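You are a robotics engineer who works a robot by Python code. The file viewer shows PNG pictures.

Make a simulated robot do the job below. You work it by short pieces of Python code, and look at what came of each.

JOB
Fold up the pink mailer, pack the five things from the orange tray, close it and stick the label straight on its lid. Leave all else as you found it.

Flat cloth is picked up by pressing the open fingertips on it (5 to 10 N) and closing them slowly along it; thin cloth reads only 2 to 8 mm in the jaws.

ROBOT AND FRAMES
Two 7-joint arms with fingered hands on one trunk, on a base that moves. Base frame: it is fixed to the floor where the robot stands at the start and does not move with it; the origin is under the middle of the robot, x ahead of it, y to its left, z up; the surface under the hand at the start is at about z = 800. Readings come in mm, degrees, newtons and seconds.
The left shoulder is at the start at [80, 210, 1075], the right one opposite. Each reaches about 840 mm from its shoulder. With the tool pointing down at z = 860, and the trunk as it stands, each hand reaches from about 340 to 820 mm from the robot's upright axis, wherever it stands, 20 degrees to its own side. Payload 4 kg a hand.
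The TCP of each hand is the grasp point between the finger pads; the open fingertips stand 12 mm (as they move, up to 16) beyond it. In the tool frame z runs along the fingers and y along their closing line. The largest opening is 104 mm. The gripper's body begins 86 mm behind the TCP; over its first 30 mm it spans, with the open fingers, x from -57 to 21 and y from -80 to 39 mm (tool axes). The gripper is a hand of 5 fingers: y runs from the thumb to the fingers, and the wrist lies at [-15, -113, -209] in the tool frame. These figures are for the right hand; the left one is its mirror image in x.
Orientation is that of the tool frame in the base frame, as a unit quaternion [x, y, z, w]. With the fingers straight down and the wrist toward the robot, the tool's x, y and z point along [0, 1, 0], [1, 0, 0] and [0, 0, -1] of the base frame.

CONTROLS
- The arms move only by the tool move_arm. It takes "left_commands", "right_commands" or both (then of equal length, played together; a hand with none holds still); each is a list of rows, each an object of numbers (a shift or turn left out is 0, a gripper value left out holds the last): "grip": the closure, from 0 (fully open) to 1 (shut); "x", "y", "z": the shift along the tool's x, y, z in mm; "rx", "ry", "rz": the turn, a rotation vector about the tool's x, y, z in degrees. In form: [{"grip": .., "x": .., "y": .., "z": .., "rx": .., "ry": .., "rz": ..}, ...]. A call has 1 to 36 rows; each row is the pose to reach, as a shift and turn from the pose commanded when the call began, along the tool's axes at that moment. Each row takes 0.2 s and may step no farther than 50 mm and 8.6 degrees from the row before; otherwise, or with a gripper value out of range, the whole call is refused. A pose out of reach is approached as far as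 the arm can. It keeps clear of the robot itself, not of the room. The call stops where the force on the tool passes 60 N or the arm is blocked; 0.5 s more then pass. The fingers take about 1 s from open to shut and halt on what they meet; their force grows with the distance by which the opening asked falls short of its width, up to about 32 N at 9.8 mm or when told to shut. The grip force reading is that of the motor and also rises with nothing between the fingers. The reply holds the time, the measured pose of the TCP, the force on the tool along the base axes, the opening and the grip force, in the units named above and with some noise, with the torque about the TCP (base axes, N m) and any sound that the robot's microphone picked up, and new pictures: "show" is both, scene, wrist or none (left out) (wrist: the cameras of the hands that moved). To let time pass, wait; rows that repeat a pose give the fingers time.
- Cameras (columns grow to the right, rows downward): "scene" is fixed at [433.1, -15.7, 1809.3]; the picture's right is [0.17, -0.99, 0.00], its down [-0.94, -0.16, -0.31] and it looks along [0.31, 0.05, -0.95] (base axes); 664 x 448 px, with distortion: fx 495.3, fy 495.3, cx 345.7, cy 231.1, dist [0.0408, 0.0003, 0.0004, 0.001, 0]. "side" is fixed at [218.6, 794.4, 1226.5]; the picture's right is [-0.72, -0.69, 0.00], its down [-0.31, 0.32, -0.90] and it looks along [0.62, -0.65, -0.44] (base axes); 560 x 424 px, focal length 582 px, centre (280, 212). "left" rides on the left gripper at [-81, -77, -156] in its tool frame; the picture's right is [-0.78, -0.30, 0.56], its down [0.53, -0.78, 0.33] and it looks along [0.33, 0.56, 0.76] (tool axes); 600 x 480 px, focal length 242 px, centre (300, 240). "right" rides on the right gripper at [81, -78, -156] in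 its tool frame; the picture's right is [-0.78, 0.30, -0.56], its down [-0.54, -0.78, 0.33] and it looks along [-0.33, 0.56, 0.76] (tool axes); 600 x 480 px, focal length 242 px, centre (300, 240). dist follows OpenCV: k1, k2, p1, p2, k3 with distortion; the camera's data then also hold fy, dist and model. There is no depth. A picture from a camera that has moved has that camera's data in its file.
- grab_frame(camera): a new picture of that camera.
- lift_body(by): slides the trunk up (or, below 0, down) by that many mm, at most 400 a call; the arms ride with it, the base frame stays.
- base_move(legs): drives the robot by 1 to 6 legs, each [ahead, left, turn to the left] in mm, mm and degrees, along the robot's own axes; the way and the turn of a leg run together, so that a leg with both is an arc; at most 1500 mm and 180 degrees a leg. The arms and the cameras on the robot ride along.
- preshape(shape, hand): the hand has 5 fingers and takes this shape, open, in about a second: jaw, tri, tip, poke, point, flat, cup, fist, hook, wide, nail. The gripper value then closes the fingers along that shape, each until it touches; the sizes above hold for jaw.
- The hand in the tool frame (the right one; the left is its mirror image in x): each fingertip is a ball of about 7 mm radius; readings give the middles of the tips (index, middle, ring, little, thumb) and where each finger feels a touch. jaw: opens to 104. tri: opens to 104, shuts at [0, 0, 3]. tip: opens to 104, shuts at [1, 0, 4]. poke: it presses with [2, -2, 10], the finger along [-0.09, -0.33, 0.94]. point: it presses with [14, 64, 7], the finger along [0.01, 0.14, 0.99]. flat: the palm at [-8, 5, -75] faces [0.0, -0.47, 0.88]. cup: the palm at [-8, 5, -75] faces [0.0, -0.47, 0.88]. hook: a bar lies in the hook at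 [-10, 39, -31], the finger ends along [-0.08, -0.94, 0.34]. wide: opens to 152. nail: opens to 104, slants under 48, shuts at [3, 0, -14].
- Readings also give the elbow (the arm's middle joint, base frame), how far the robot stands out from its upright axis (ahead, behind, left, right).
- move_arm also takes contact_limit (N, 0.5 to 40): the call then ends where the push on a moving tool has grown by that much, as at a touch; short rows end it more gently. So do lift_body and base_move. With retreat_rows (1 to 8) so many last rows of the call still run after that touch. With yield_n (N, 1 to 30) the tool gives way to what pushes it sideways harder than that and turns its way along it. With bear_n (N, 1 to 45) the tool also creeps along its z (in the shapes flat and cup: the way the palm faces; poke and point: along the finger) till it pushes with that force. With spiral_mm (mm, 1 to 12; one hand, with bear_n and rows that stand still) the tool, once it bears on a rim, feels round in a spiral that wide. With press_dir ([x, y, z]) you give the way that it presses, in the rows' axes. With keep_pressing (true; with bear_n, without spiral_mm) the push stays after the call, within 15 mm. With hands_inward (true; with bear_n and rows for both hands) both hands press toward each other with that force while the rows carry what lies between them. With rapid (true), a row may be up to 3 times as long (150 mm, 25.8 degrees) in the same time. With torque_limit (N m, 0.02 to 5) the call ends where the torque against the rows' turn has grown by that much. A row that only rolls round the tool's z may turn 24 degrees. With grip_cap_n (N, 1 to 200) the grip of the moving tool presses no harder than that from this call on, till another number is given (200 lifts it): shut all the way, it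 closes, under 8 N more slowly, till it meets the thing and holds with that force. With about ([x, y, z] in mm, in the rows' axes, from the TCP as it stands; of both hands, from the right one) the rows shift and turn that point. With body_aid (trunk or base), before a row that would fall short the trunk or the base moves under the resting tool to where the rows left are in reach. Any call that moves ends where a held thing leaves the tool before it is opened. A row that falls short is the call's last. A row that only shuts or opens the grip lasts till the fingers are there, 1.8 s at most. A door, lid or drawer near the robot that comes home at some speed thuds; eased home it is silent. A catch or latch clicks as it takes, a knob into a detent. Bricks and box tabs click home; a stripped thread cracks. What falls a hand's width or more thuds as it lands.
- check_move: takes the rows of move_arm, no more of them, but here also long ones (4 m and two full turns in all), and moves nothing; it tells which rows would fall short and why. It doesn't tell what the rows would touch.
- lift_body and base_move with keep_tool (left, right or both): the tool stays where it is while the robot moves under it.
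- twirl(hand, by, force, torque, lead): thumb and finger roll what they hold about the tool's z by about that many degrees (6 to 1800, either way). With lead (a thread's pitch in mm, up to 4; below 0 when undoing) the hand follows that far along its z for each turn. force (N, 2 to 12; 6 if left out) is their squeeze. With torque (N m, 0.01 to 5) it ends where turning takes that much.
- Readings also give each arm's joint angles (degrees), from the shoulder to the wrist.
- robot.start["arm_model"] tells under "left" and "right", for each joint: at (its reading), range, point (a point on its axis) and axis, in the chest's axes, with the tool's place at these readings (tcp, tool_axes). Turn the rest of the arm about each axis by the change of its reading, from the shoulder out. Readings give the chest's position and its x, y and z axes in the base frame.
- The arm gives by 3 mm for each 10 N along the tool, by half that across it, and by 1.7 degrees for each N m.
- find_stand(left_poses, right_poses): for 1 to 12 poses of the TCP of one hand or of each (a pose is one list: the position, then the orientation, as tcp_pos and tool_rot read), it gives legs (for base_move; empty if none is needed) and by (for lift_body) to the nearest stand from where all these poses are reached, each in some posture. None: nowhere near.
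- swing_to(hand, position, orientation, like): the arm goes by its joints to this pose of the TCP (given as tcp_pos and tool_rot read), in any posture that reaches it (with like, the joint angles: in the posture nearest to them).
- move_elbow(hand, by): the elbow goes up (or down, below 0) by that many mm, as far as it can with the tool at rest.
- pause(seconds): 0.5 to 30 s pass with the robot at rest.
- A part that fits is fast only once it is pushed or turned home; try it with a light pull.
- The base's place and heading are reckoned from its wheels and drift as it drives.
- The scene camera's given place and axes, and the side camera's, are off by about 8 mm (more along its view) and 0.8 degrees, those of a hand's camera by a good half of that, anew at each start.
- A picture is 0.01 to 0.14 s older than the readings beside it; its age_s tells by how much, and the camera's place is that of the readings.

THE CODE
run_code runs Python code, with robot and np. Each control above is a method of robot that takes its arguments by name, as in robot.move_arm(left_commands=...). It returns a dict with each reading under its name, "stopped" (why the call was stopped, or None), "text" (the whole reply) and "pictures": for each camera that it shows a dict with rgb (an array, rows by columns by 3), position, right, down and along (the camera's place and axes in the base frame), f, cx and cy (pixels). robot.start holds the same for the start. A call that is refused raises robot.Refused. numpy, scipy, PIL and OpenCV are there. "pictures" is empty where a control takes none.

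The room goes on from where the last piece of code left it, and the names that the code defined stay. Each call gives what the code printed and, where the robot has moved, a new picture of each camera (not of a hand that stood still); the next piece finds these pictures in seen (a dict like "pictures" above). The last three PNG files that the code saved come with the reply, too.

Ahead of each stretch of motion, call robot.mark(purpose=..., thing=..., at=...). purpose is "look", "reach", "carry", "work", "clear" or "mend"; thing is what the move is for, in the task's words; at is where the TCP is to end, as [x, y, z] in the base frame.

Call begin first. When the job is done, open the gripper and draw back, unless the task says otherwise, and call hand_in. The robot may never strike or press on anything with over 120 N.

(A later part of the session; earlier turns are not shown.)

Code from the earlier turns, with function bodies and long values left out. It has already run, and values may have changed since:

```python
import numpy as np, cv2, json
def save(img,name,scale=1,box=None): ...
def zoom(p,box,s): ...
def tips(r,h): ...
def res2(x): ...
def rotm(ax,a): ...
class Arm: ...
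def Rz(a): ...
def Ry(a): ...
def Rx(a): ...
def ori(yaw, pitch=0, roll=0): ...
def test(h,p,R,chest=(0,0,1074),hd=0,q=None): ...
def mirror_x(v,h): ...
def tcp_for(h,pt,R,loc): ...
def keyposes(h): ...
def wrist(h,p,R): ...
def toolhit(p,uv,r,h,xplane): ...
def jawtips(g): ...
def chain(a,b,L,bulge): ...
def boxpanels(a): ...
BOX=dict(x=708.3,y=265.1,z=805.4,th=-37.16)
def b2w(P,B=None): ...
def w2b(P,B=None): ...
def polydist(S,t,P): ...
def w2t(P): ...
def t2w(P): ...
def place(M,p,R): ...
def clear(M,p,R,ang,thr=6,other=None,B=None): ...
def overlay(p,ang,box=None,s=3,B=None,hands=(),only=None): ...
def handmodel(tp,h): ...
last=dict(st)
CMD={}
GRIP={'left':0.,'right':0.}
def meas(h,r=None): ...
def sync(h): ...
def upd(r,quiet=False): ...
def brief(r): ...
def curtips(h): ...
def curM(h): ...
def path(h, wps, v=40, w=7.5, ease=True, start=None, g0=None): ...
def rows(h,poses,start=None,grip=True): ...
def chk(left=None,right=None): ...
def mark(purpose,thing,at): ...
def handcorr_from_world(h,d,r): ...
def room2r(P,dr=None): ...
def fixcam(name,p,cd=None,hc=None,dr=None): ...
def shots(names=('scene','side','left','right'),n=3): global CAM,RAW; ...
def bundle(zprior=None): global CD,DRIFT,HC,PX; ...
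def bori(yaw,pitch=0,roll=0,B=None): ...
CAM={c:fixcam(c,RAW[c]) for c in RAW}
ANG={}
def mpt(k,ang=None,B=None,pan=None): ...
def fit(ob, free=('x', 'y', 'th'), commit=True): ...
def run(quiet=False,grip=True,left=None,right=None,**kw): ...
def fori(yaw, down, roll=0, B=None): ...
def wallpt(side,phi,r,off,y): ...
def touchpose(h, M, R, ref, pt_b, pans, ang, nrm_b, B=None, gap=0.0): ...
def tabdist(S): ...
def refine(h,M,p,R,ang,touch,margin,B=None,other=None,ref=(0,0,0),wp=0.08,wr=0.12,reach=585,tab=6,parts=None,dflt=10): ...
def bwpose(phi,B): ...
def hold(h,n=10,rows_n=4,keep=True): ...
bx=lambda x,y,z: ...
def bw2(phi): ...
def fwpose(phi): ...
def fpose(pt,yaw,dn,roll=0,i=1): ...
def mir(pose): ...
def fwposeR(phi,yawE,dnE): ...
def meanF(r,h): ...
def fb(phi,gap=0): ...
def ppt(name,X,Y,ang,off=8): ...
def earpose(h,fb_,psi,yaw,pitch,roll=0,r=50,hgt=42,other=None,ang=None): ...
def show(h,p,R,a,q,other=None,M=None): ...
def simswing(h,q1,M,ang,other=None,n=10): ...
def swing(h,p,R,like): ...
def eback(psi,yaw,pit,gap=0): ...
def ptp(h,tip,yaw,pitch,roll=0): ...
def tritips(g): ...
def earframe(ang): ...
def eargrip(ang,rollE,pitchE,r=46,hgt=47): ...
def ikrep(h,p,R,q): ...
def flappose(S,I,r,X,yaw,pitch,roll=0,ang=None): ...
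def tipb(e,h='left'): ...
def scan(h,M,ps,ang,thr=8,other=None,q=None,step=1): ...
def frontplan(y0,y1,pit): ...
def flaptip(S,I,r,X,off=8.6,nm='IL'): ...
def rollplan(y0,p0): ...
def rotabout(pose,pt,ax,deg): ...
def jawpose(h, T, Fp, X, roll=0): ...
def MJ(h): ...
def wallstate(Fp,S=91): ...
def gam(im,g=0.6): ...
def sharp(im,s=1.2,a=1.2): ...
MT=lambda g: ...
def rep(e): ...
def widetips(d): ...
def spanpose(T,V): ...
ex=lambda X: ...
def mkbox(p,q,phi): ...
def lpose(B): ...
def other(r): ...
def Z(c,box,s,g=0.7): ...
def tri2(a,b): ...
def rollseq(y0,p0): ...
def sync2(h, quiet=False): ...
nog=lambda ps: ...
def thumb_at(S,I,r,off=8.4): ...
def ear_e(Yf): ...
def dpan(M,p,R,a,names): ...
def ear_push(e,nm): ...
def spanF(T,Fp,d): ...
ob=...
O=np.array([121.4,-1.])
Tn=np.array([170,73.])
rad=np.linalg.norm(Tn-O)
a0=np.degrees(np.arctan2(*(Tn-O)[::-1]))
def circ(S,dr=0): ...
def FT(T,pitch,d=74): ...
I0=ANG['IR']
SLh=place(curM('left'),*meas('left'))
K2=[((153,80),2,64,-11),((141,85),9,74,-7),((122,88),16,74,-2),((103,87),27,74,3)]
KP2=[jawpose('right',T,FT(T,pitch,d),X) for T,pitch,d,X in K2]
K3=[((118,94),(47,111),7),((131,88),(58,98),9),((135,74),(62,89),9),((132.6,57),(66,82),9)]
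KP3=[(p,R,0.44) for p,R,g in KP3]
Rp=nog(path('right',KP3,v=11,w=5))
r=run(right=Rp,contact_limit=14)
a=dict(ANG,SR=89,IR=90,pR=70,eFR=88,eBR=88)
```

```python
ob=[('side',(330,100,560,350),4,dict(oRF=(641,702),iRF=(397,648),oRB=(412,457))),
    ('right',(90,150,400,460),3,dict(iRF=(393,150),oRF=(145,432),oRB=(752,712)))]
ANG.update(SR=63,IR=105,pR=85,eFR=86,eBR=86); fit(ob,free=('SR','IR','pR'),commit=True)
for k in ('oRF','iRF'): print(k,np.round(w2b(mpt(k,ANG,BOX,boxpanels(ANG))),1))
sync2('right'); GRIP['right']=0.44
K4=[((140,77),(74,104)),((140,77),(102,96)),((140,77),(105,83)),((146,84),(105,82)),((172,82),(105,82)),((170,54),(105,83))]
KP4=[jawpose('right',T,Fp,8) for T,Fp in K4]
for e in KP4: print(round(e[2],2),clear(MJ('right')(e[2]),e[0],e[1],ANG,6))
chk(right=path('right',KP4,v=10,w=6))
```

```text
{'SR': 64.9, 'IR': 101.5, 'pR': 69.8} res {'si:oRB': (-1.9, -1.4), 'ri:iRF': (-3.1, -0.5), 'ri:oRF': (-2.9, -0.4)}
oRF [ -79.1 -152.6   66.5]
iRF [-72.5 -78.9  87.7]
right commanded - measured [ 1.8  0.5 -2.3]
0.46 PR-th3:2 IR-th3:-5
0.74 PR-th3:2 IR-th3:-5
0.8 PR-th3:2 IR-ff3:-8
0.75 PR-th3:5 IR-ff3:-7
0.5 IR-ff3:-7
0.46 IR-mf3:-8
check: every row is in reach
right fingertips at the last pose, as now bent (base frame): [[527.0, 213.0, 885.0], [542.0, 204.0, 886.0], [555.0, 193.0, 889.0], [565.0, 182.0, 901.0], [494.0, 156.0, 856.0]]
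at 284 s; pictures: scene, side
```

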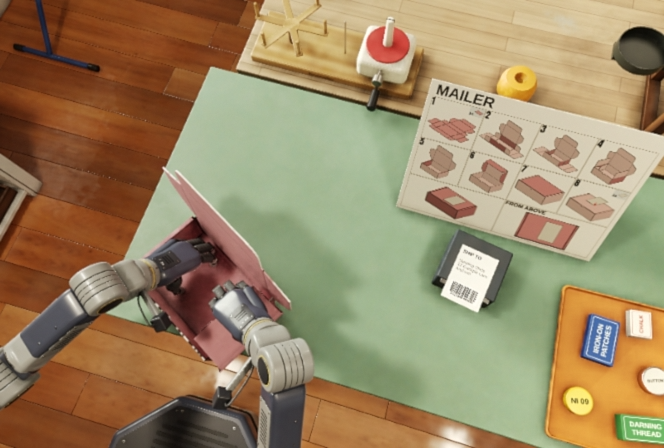

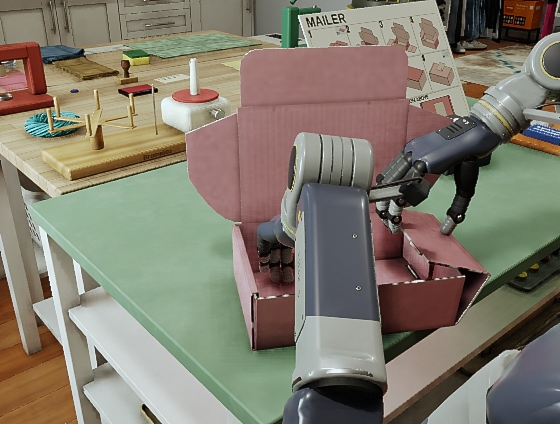

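```python
K4=[((140,76),(74,105)),((140,76),(101,98)),((140,76),(105,82)),((146,84),(105,81)),((172,82),(105,81)),((170,54),(105,82))]
KP4=[jawpose('right',T,Fp,8) for T,Fp in K4]
Rp=path('right',KP4,v=11,w=6.5)
print(len(Rp))
r=run(right=Rp); other(r)
print(np.round([w2b(t) for t in tips(last,'right')]))
shots(['right','scene','side'],3)
save(overlay(CAM['side'],ANG,(330,100,560,350),4),'a3.png')
```

```text
15
t 287.4 stopped: None
  left box [ 0.7 44.1 11.6] w [611.8, 335.0, 814.1] F [0.0, -0.6, 20.7] gap 68.8 gf 0.9 elb [353.1, 604.9, 868.3]
  right box [   8.4 -138.8   71.6] w [512.5, 181.2, 874.1] F [0.2, 0.6, 2.6] gap 56.8 gf 0.0 elb [192.5, 103.5, 837.7]
  > left_still pressing with: 20
  > left_touch: [[-9.0, 45.4, 11.3], [7.4, 41.7, 10.9], -, -, [-3.6, -47.6, 11.3]]
  > right_touch: [[9.9, 36.1, 12.0], [-10.0, 36.5, 12.6], -, -, -]
  > right joints allow a turn about the tool's z of: [110.0, -160.0]
[]
[[   2. -106.   82.]
 [  20. -103.   83.]
 [  37. -107.   86.]
 [  52. -110.   97.]
 [   9. -170.   55.]]
at 287 s; pictures: scene, right, side, a3.png
```

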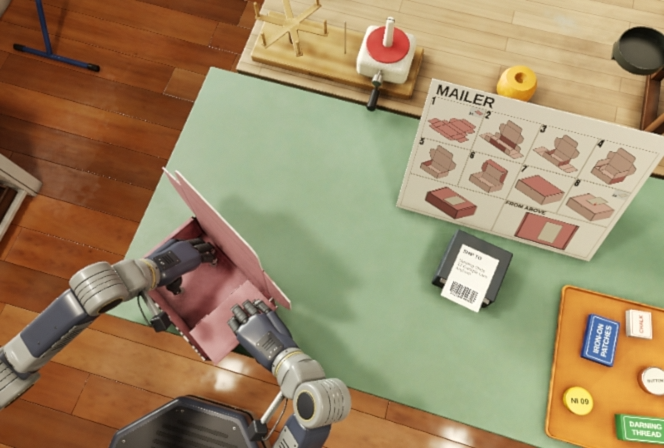

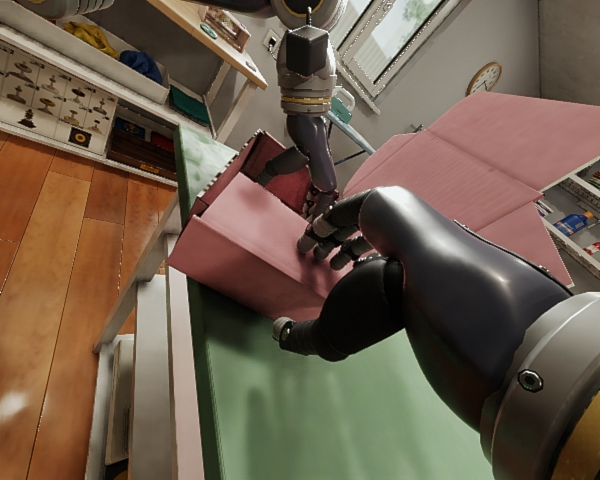

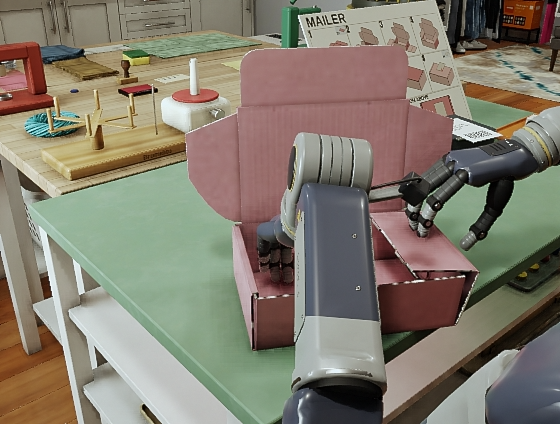

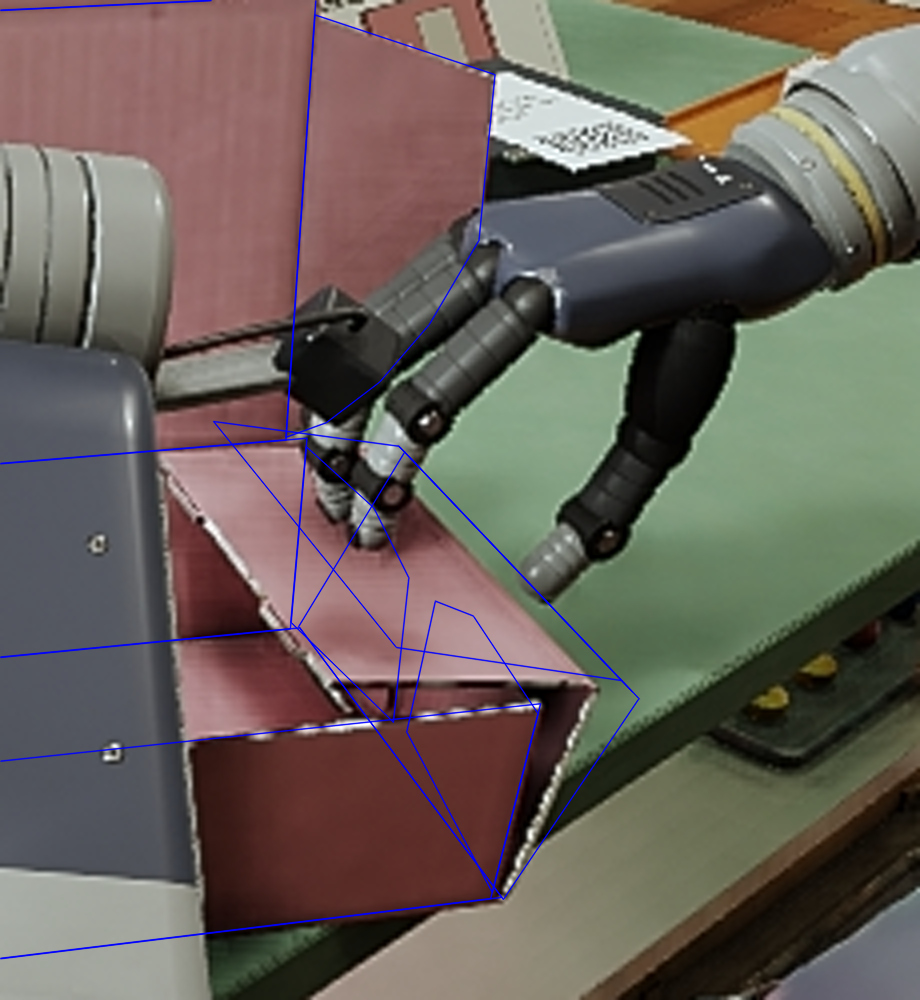

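```python
K5=[((152,56),(88,85)),((132.5,56),(69.5,84)),((132,49),(71,66)),((131.5,48),(80,48))]
KP5=[jawpose('right',T,Fp,9) for T,Fp in K5]
print([round(e[2],2) for e in KP5])
Rp=path('right',KP5,v=10,w=6.5)
r=run(right=Rp,contact_limit=18,grip_cap_n=14); other(r)
print(np.round([w2b(t) for t in tips(last,'right')]))
shots(['right','scene','side','left'],3)
a=dict(ANG,SR=89,IR=135,pR=70,eFR=88,eBR=88)
save(overlay(CAM['side'],a,(330,100,560,350),4),'a3.png')
save(overlay(CAM['right'],a,(90,150,400,460),3),'a2.png')
```

```text
[0.47, 0.48, 0.54, 0.65]
t 290.4 stopped: None
  left box [ 0.7 44.1 11.6] w [611.8, 335.0, 814.1] F [0.3, -0.1, 20.6] gap 68.8 gf 0.1 elb [357.3, 605.0, 869.3]
  right box [   8.9 -103.8   52.9] w [533.1, 209.5, 855.4] F [0.1, -0.5, 4.3] gap 38.4 gf 4.7 elb [252.8, 60.9, 870.3]
  > left_still pressing with: 20
  > left_touch: [[-9.4, 45.3, 10.4], [8.0, 42.5, 11.2], -, -, [-3.8, -46.7, 11.7]]
  > right_touch: [[6.0, 20.8, 6.4], -, [-30.3, 21.3, 6.6], -, [0.8, -16.7, 2.7]]
  > right joints allow a turn about the tool's z of: [100.0, -160.0]
[]
[[   4.  -80.   50.]
 [  20.  -77.   50.]
 [  37.  -80.   54.]
 [  52.  -79.   65.]
 [   9. -127.   51.]]
at 290 s; pictures: scene, right, side, a3.png, a2.png
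```

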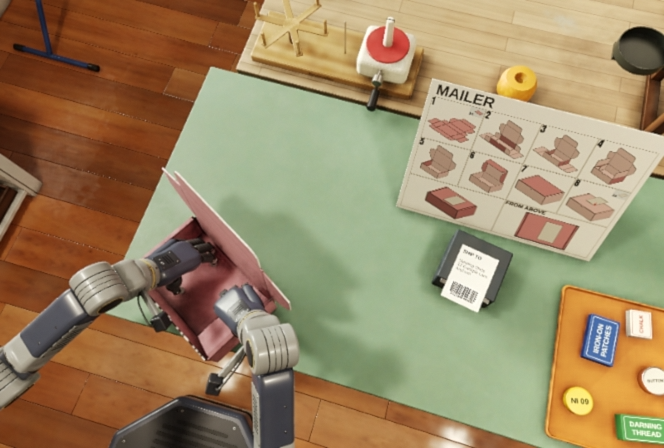

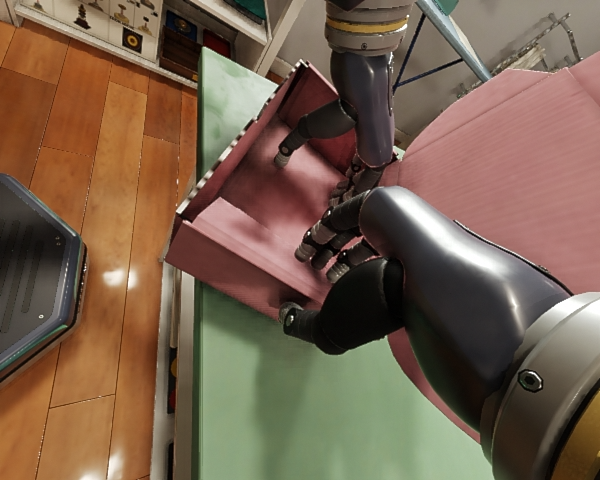

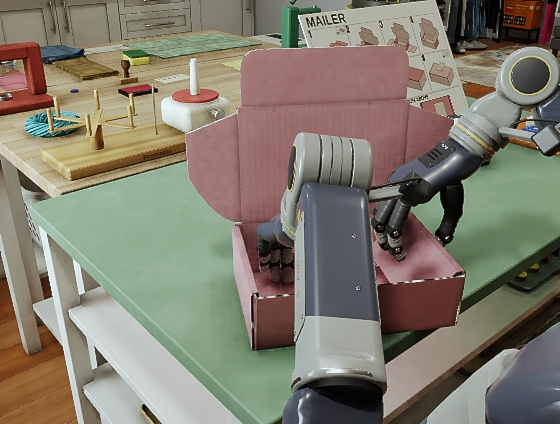

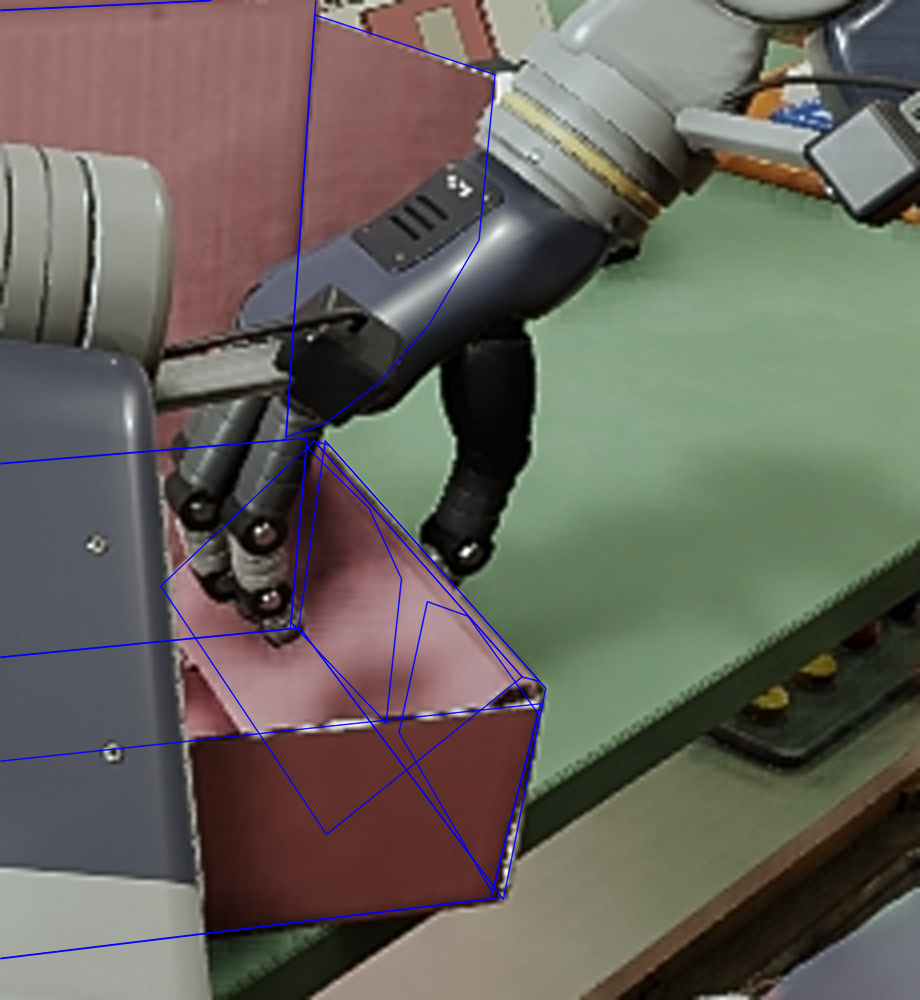

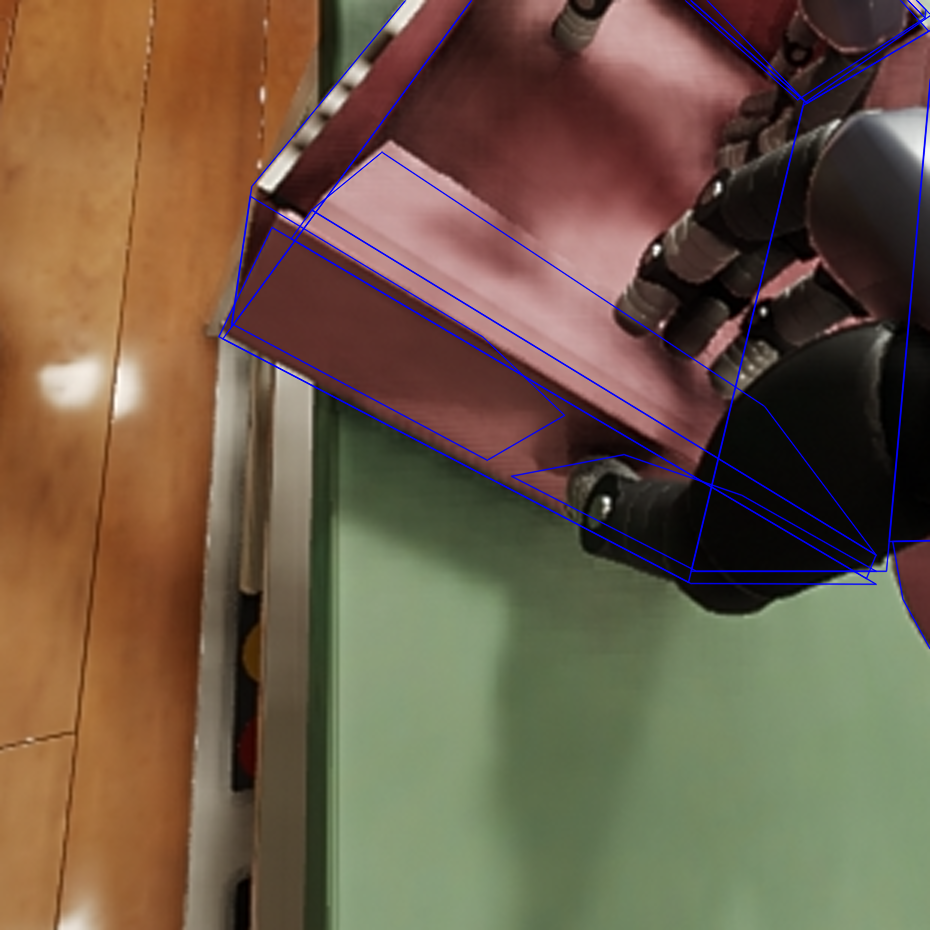

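```python
K6=[((131.5,40),(89,36)),((131.2,35),(97,31)),((129.5,33),(105,30))]
KP6=[jawpose('right',T,Fp,9) for T,Fp in K6]
KP6.append((b2w([9,-118,34]),KP6[-1][1],1.0))
print([round(e[2],2) for e in KP6],[np.round(w2b(e[0]),1) for e in KP6])
Rp=path('right',KP6,v=6,w=4); Rp+=[Rp[-1]]*3
mark('work','right inner wall of the mailer: press it out against the ears',Rp[-1][0])
r=run(right=Rp,contact_limit=20,grip_cap_n=16); other(r)
print(np.round([w2b(t) for t in tips(last,'right')],1))
shots(['right','scene','side','left'],3)
a=dict(ANG,SR=89,IR=180,pR=70,eFR=90,eBR=90)
save(overlay(CAM['side'],a,(380,190,500,340),7),'a3.png')
save(Z('left',(420,0,600,260),4,0.8),'a1.png')
save(overlay(CAM['right'],a,(150,150,350,350),5),'a2.png')
```

```text
[0.73, 0.81, 0.91, 1.0] [array([   9. , -109.5,   40.9]), array([   9. , -113.3,   35.9]), array([   9. , -116.4,   34.4]), array([   9., -118.,   34.])]
t 292.5 stopped: None
  left box [ 0.5 44.2 11.6] w [611.7, 335.2, 814.1] F [0.1, -2.1, 20.9] gap 68.9 gf 0.5 elb [357.3, 605.0, 869.3]
  right box [  10.4 -113.    36.2] w [529.0, 201.1, 838.7] F [2.9, 3.8, 6.0] gap 22.6 gf 15.9 elb [258.7, 59.4, 873.3]
  > left_mean force: [0.16, -0.96, 20.89]
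  > left_still pressing with: 20
  > left_touch: [[-9.5, 45.0, 10.8], [9.4, 42.2, 10.8], -, -, [-4.3, -47.2, 10.2]]
  > right_mean force: [3.24, 3.45, 6.51]
  > right_touch: [[5.9, 13.8, 5.3], [-10.9, 14.9, 5.9], [-26.6, 11.9, 2.5], -, [-0.8, -8.5, 0.8]]
  > right joints allow a turn about the tool's z of: [90.0, -160.0]
[]
[[   4.2  -95.5   31.4]
 [  20.9  -94.7   31. ]
 [  37.2  -95.4   35.3]
 [  52.6  -94.7   45.8]
 [  10.1 -126.2   34.9]]
at 293 s; pictures: scene, right, side, a3.png, a1.png, a2.png
```

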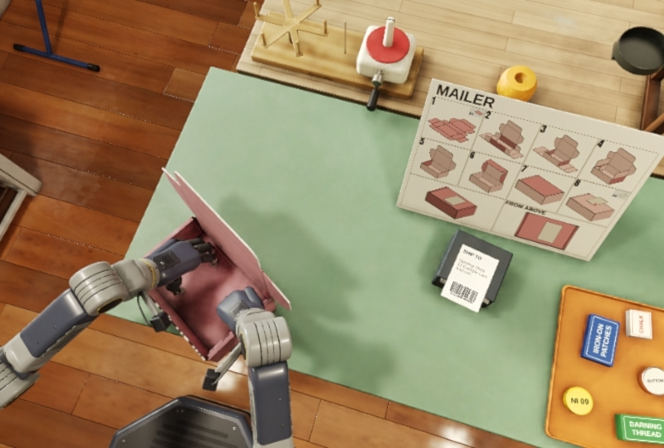

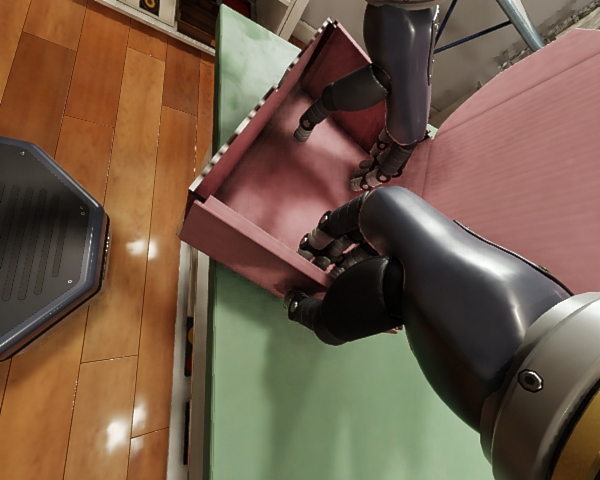

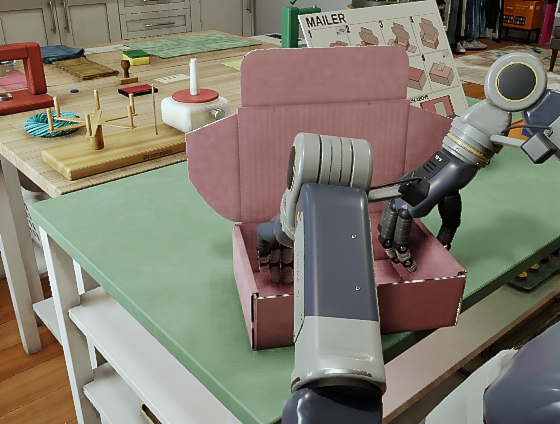

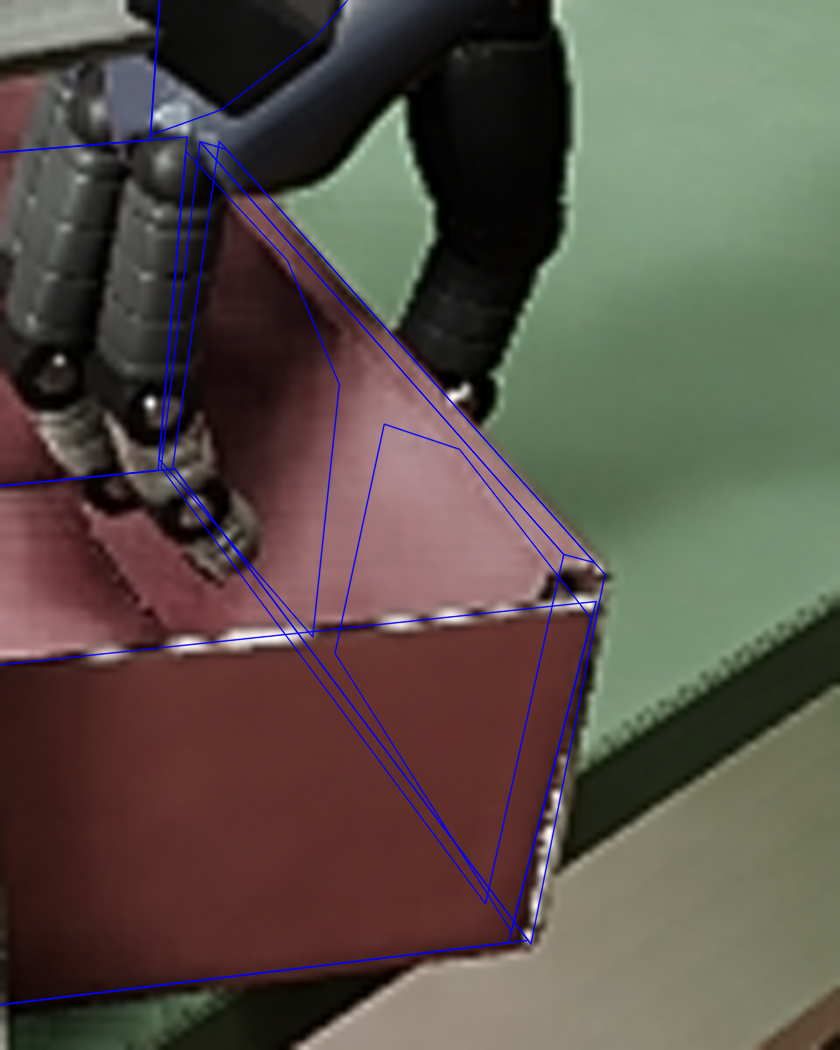

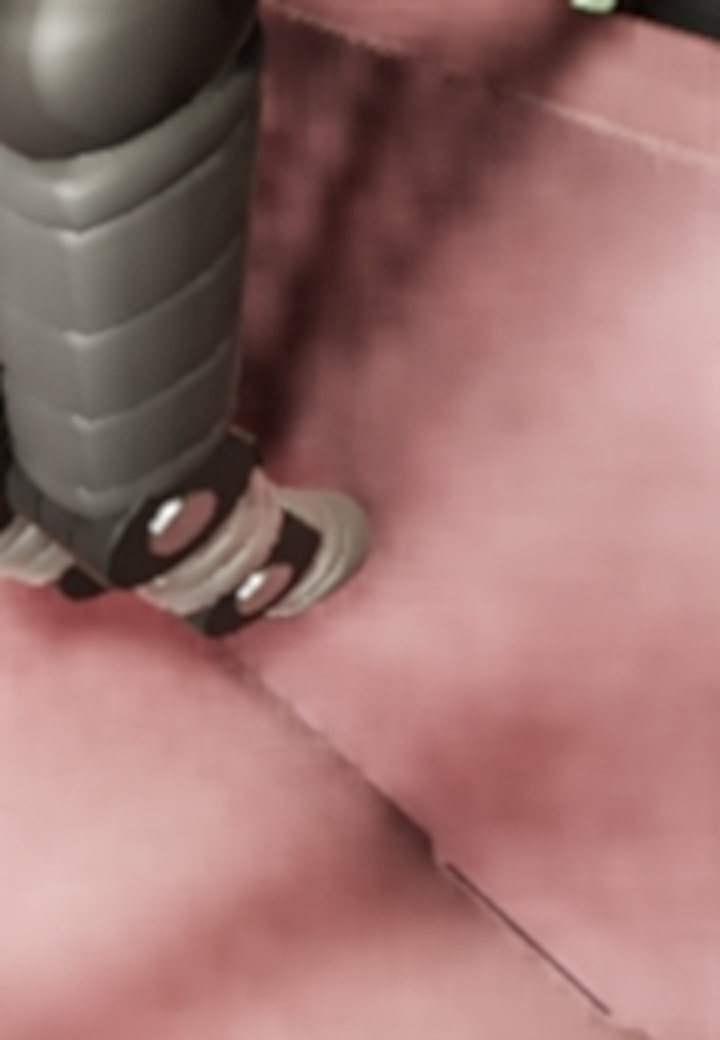

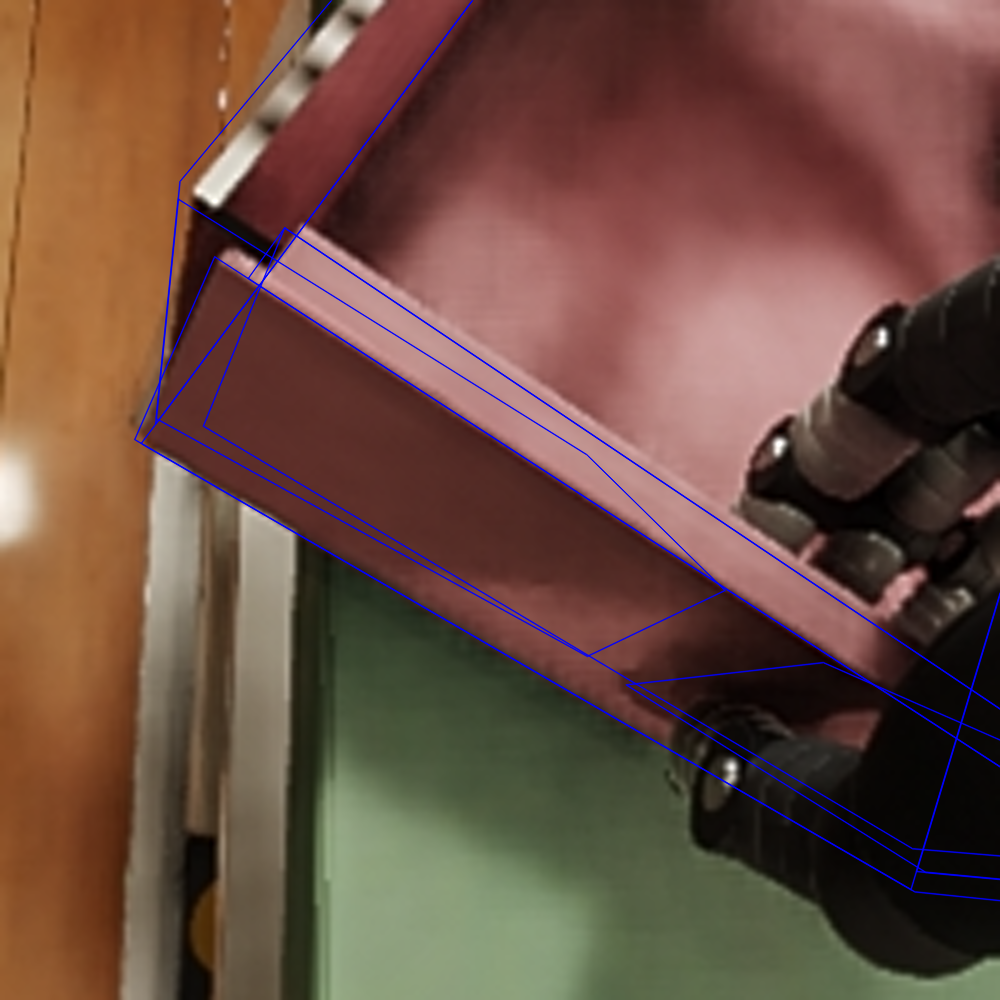

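```python
pR,RR=CMD['right']
W=[(b2w([9,-116.5,37]),bori(90,-2),1.0),(b2w([9,-117.5,38.5]),bori(90,3),1.0)]
Rp=path('right',W,v=3,w=2.5,ease=False); Rp+=[Rp[-1]]*4
r=run(right=Rp,grip_cap_n=30); other(r)
print(np.round([w2b(t) for t in tips(last,'right')],1))
shots(['right','scene','side','left'],3)
save(overlay(CAM['side'],a,(380,190,500,340),7),'a3.png')
save(Z('left',(420,0,600,260),4,0.8),'a1.png')
```

```text
t 294.3 stopped: None
  left box [ 0.9 44.  11.6] w [611.9, 334.8, 814.1] F [-0.8, 1.0, 22.0] gap 68.9 gf 1.0 elb [357.3, 605.0, 869.3]
  right box [  10.7 -117.2   37.6] w [526.8, 197.5, 840.1] F [0.8, -2.9, -0.3] gap 8.2 gf 30.3 elb [231.0, 73.4, 853.8]
  > left_mean force: [-0.63, 0.88, 20.93]
  > left_still pressing with: 20
  > left_touch: [[-9.2, 45.8, 11.4], [8.1, 41.2, 11.7], -, -, [-3.1, -47.5, 10.8]]
  > right_mean force: [-1.13, -4.11, -0.17]
  > right_touch: [[9.4, 5.4, 3.4], [-10.6, 4.8, 3.4], [-26.7, 4.1, -0.9], [-41.6, 6.0, -12.5], [1.5, -3.6, 2.2]]
  > right joints allow a turn about the tool's z of: [100.0, -160.0]
[]
[[   1.2 -107.9   34.8]
 [  21.7 -107.5   36.2]
 [  38.3 -106.    39.1]
 [  52.1 -105.9   50.4]
 [   9.7 -124.9   36.4]]
at 294 s; pictures: scene, right, side, a3.png, a1.png
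```

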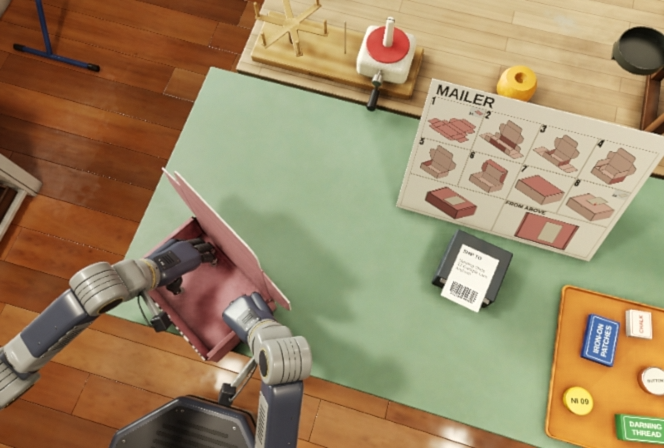

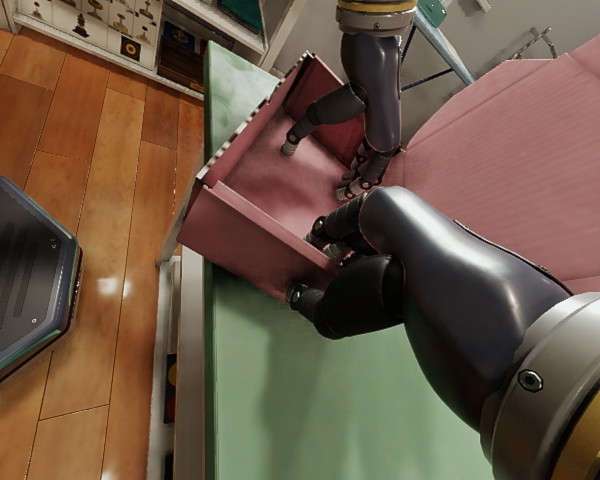

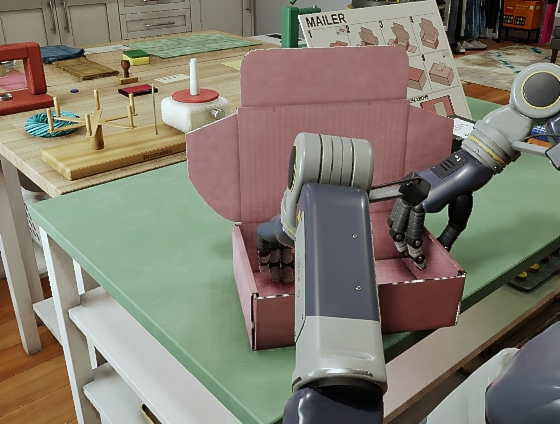

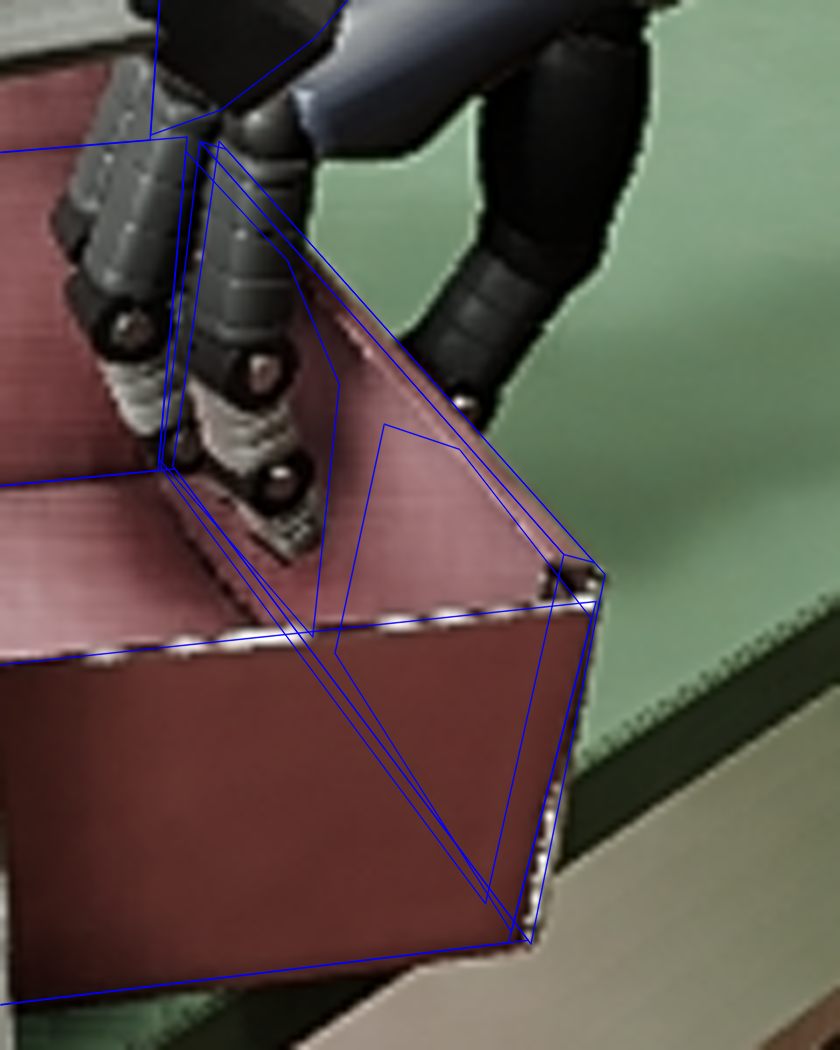

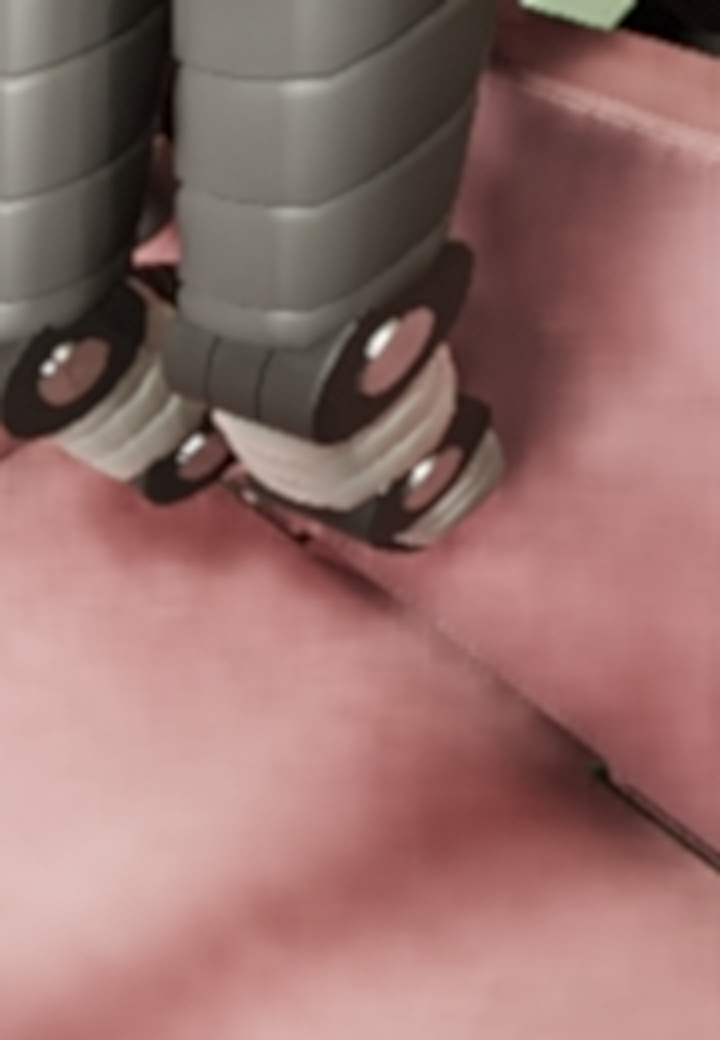

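```python
W=[(b2w([9,-118,33]),bori(90,-3),1.0),(b2w([9,-118.5,27]),bori(90,-9),1.0)]
Rp=path('right',W,v=3,w=2.5,ease=False); Rp+=[Rp[-1]]*5
mark('work','right inner wall of the mailer: push it down till the tabs click',Rp[-1][0])
r=run(right=Rp); other(r)
print(np.round([w2b(t) for t in tips(last,'right')],1))
shots(['right','scene','side','left'],3)
save(overlay(CAM['side'],a,(380,190,500,340),7),'a3.png')
save(Z('left',(420,0,600,260),4,0.8),'a1.png')
```

```text
t 296.3 stopped: None
  left box [-0.4 43.9 11.4] w [610.8, 335.4, 813.9] F [1.9, 0.1, 19.5] gap 69.0 gf 0.6 elb [357.3, 605.0, 869.3]
  right box [   6.5 -116.6   34.4] w [523.7, 200.4, 836.9] F [-3.4, -0.1, 20.1] gap 8.6 gf 29.9 elb [264.9, 60.2, 876.6]
  > left_mean force: [1.18, -0.62, 19.7]
  > left_still pressing with: 20
  > left_touch: [[-8.6, 46.6, 11.1], [7.0, 41.9, 10.9], -, -, [-3.1, -47.7, 11.0]]
  > right_mean force: [-2.43, -0.33, 20.23]
  > right_touch: [[2.1, 4.4, 3.7], [-10.8, 4.6, 2.7], [-27.2, 5.1, -0.6], [-41.2, 2.7, -11.7], [-1.3, -4.7, 0.5]]
  > right joints allow a turn about the tool's z of: [90.0, -160.0]
[]
[[   4.4 -107.8   30.1]
 [  17.2 -107.1   30.8]
 [  33.7 -105.8   35.7]
 [  49.  -106.2   45.2]
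 [   7.6 -125.3   34.4]]
at 296 s; pictures: scene, right, side, a3.png, a1.png
```

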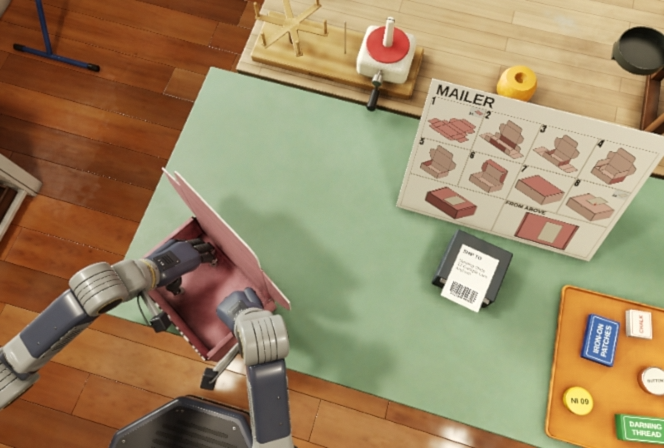

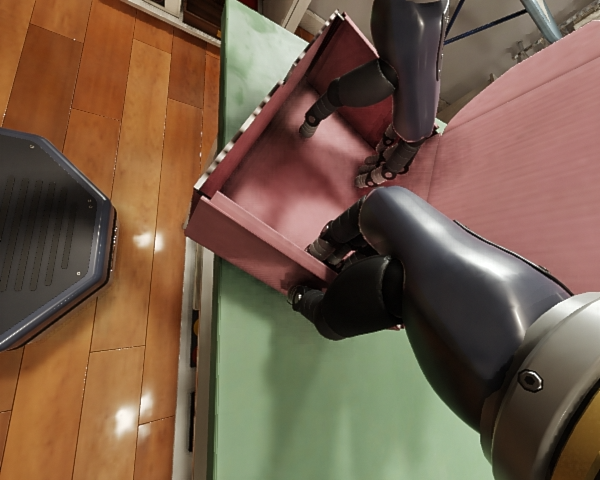

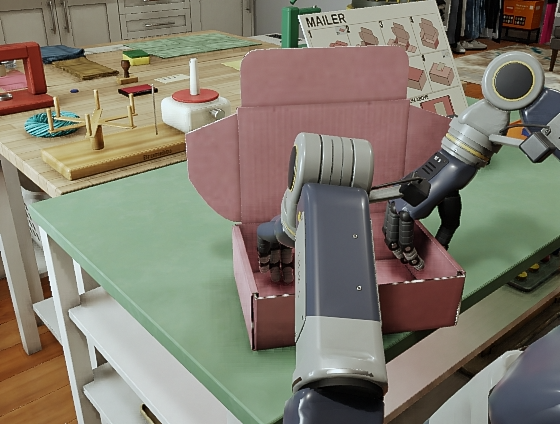

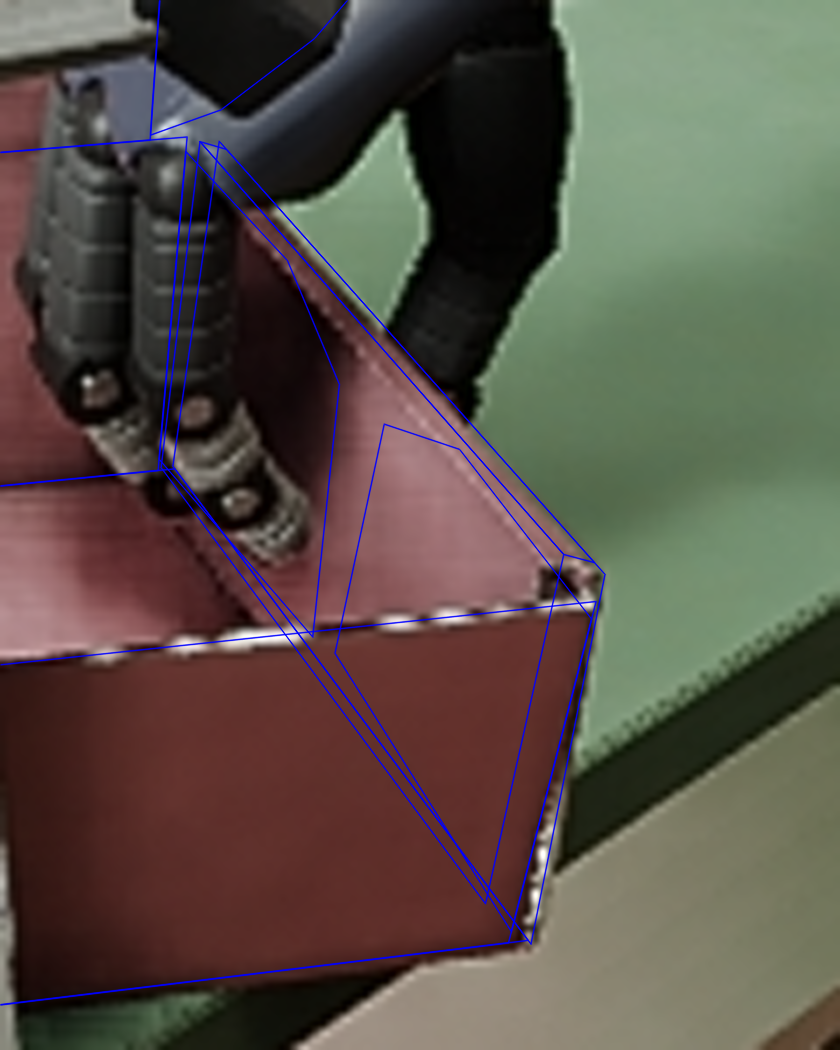

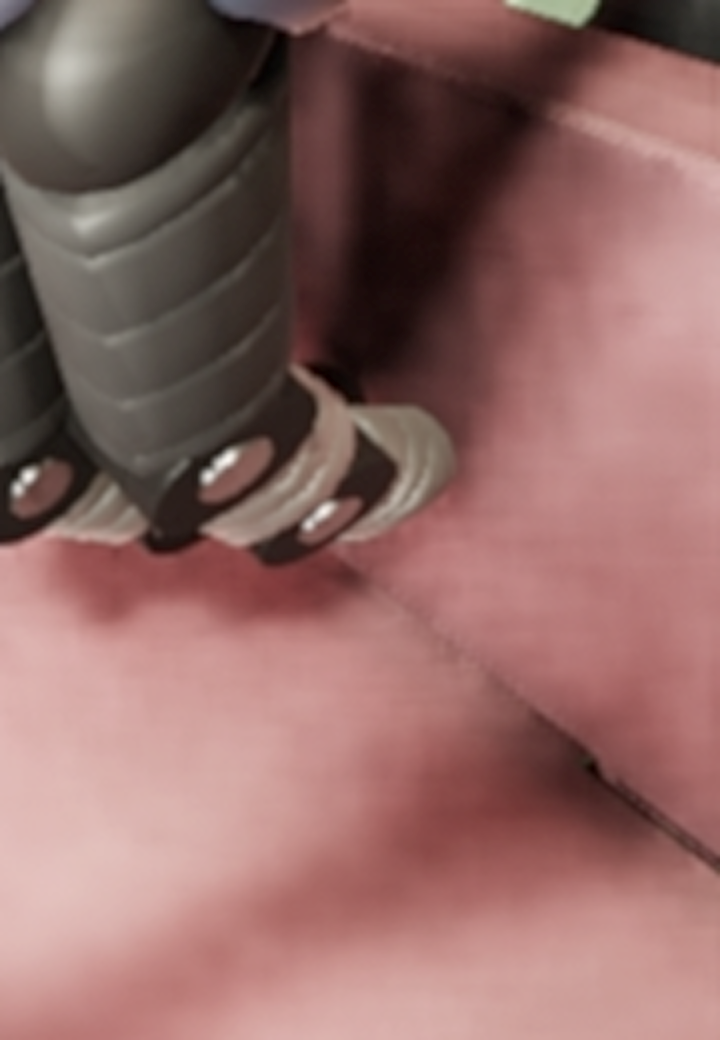

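```python
shots(['left','right','side'],10)
im=Z('left',(540,160,600,235),14,0.7)
# slot corners as seen earlier from the same camera pose
for u in [(400+665/4,768/4),(400+700/4,747/4),(400+800/4,872/4),(400+800/4,815/4)]:
    cv2.circle(im,(int((u[0]-540)*14),int((u[1]-160)*14)),5,(0,0,255),-1)
save(im,'a1.png')
save(Z('right',(175,170,265,260),11,0.8),'a2.png')
save(Z('side',(430,250,480,300),18,0.8),'a3.png')
```

```text
at 296 s; pictures: a1.png, a2.png, a3.png
```

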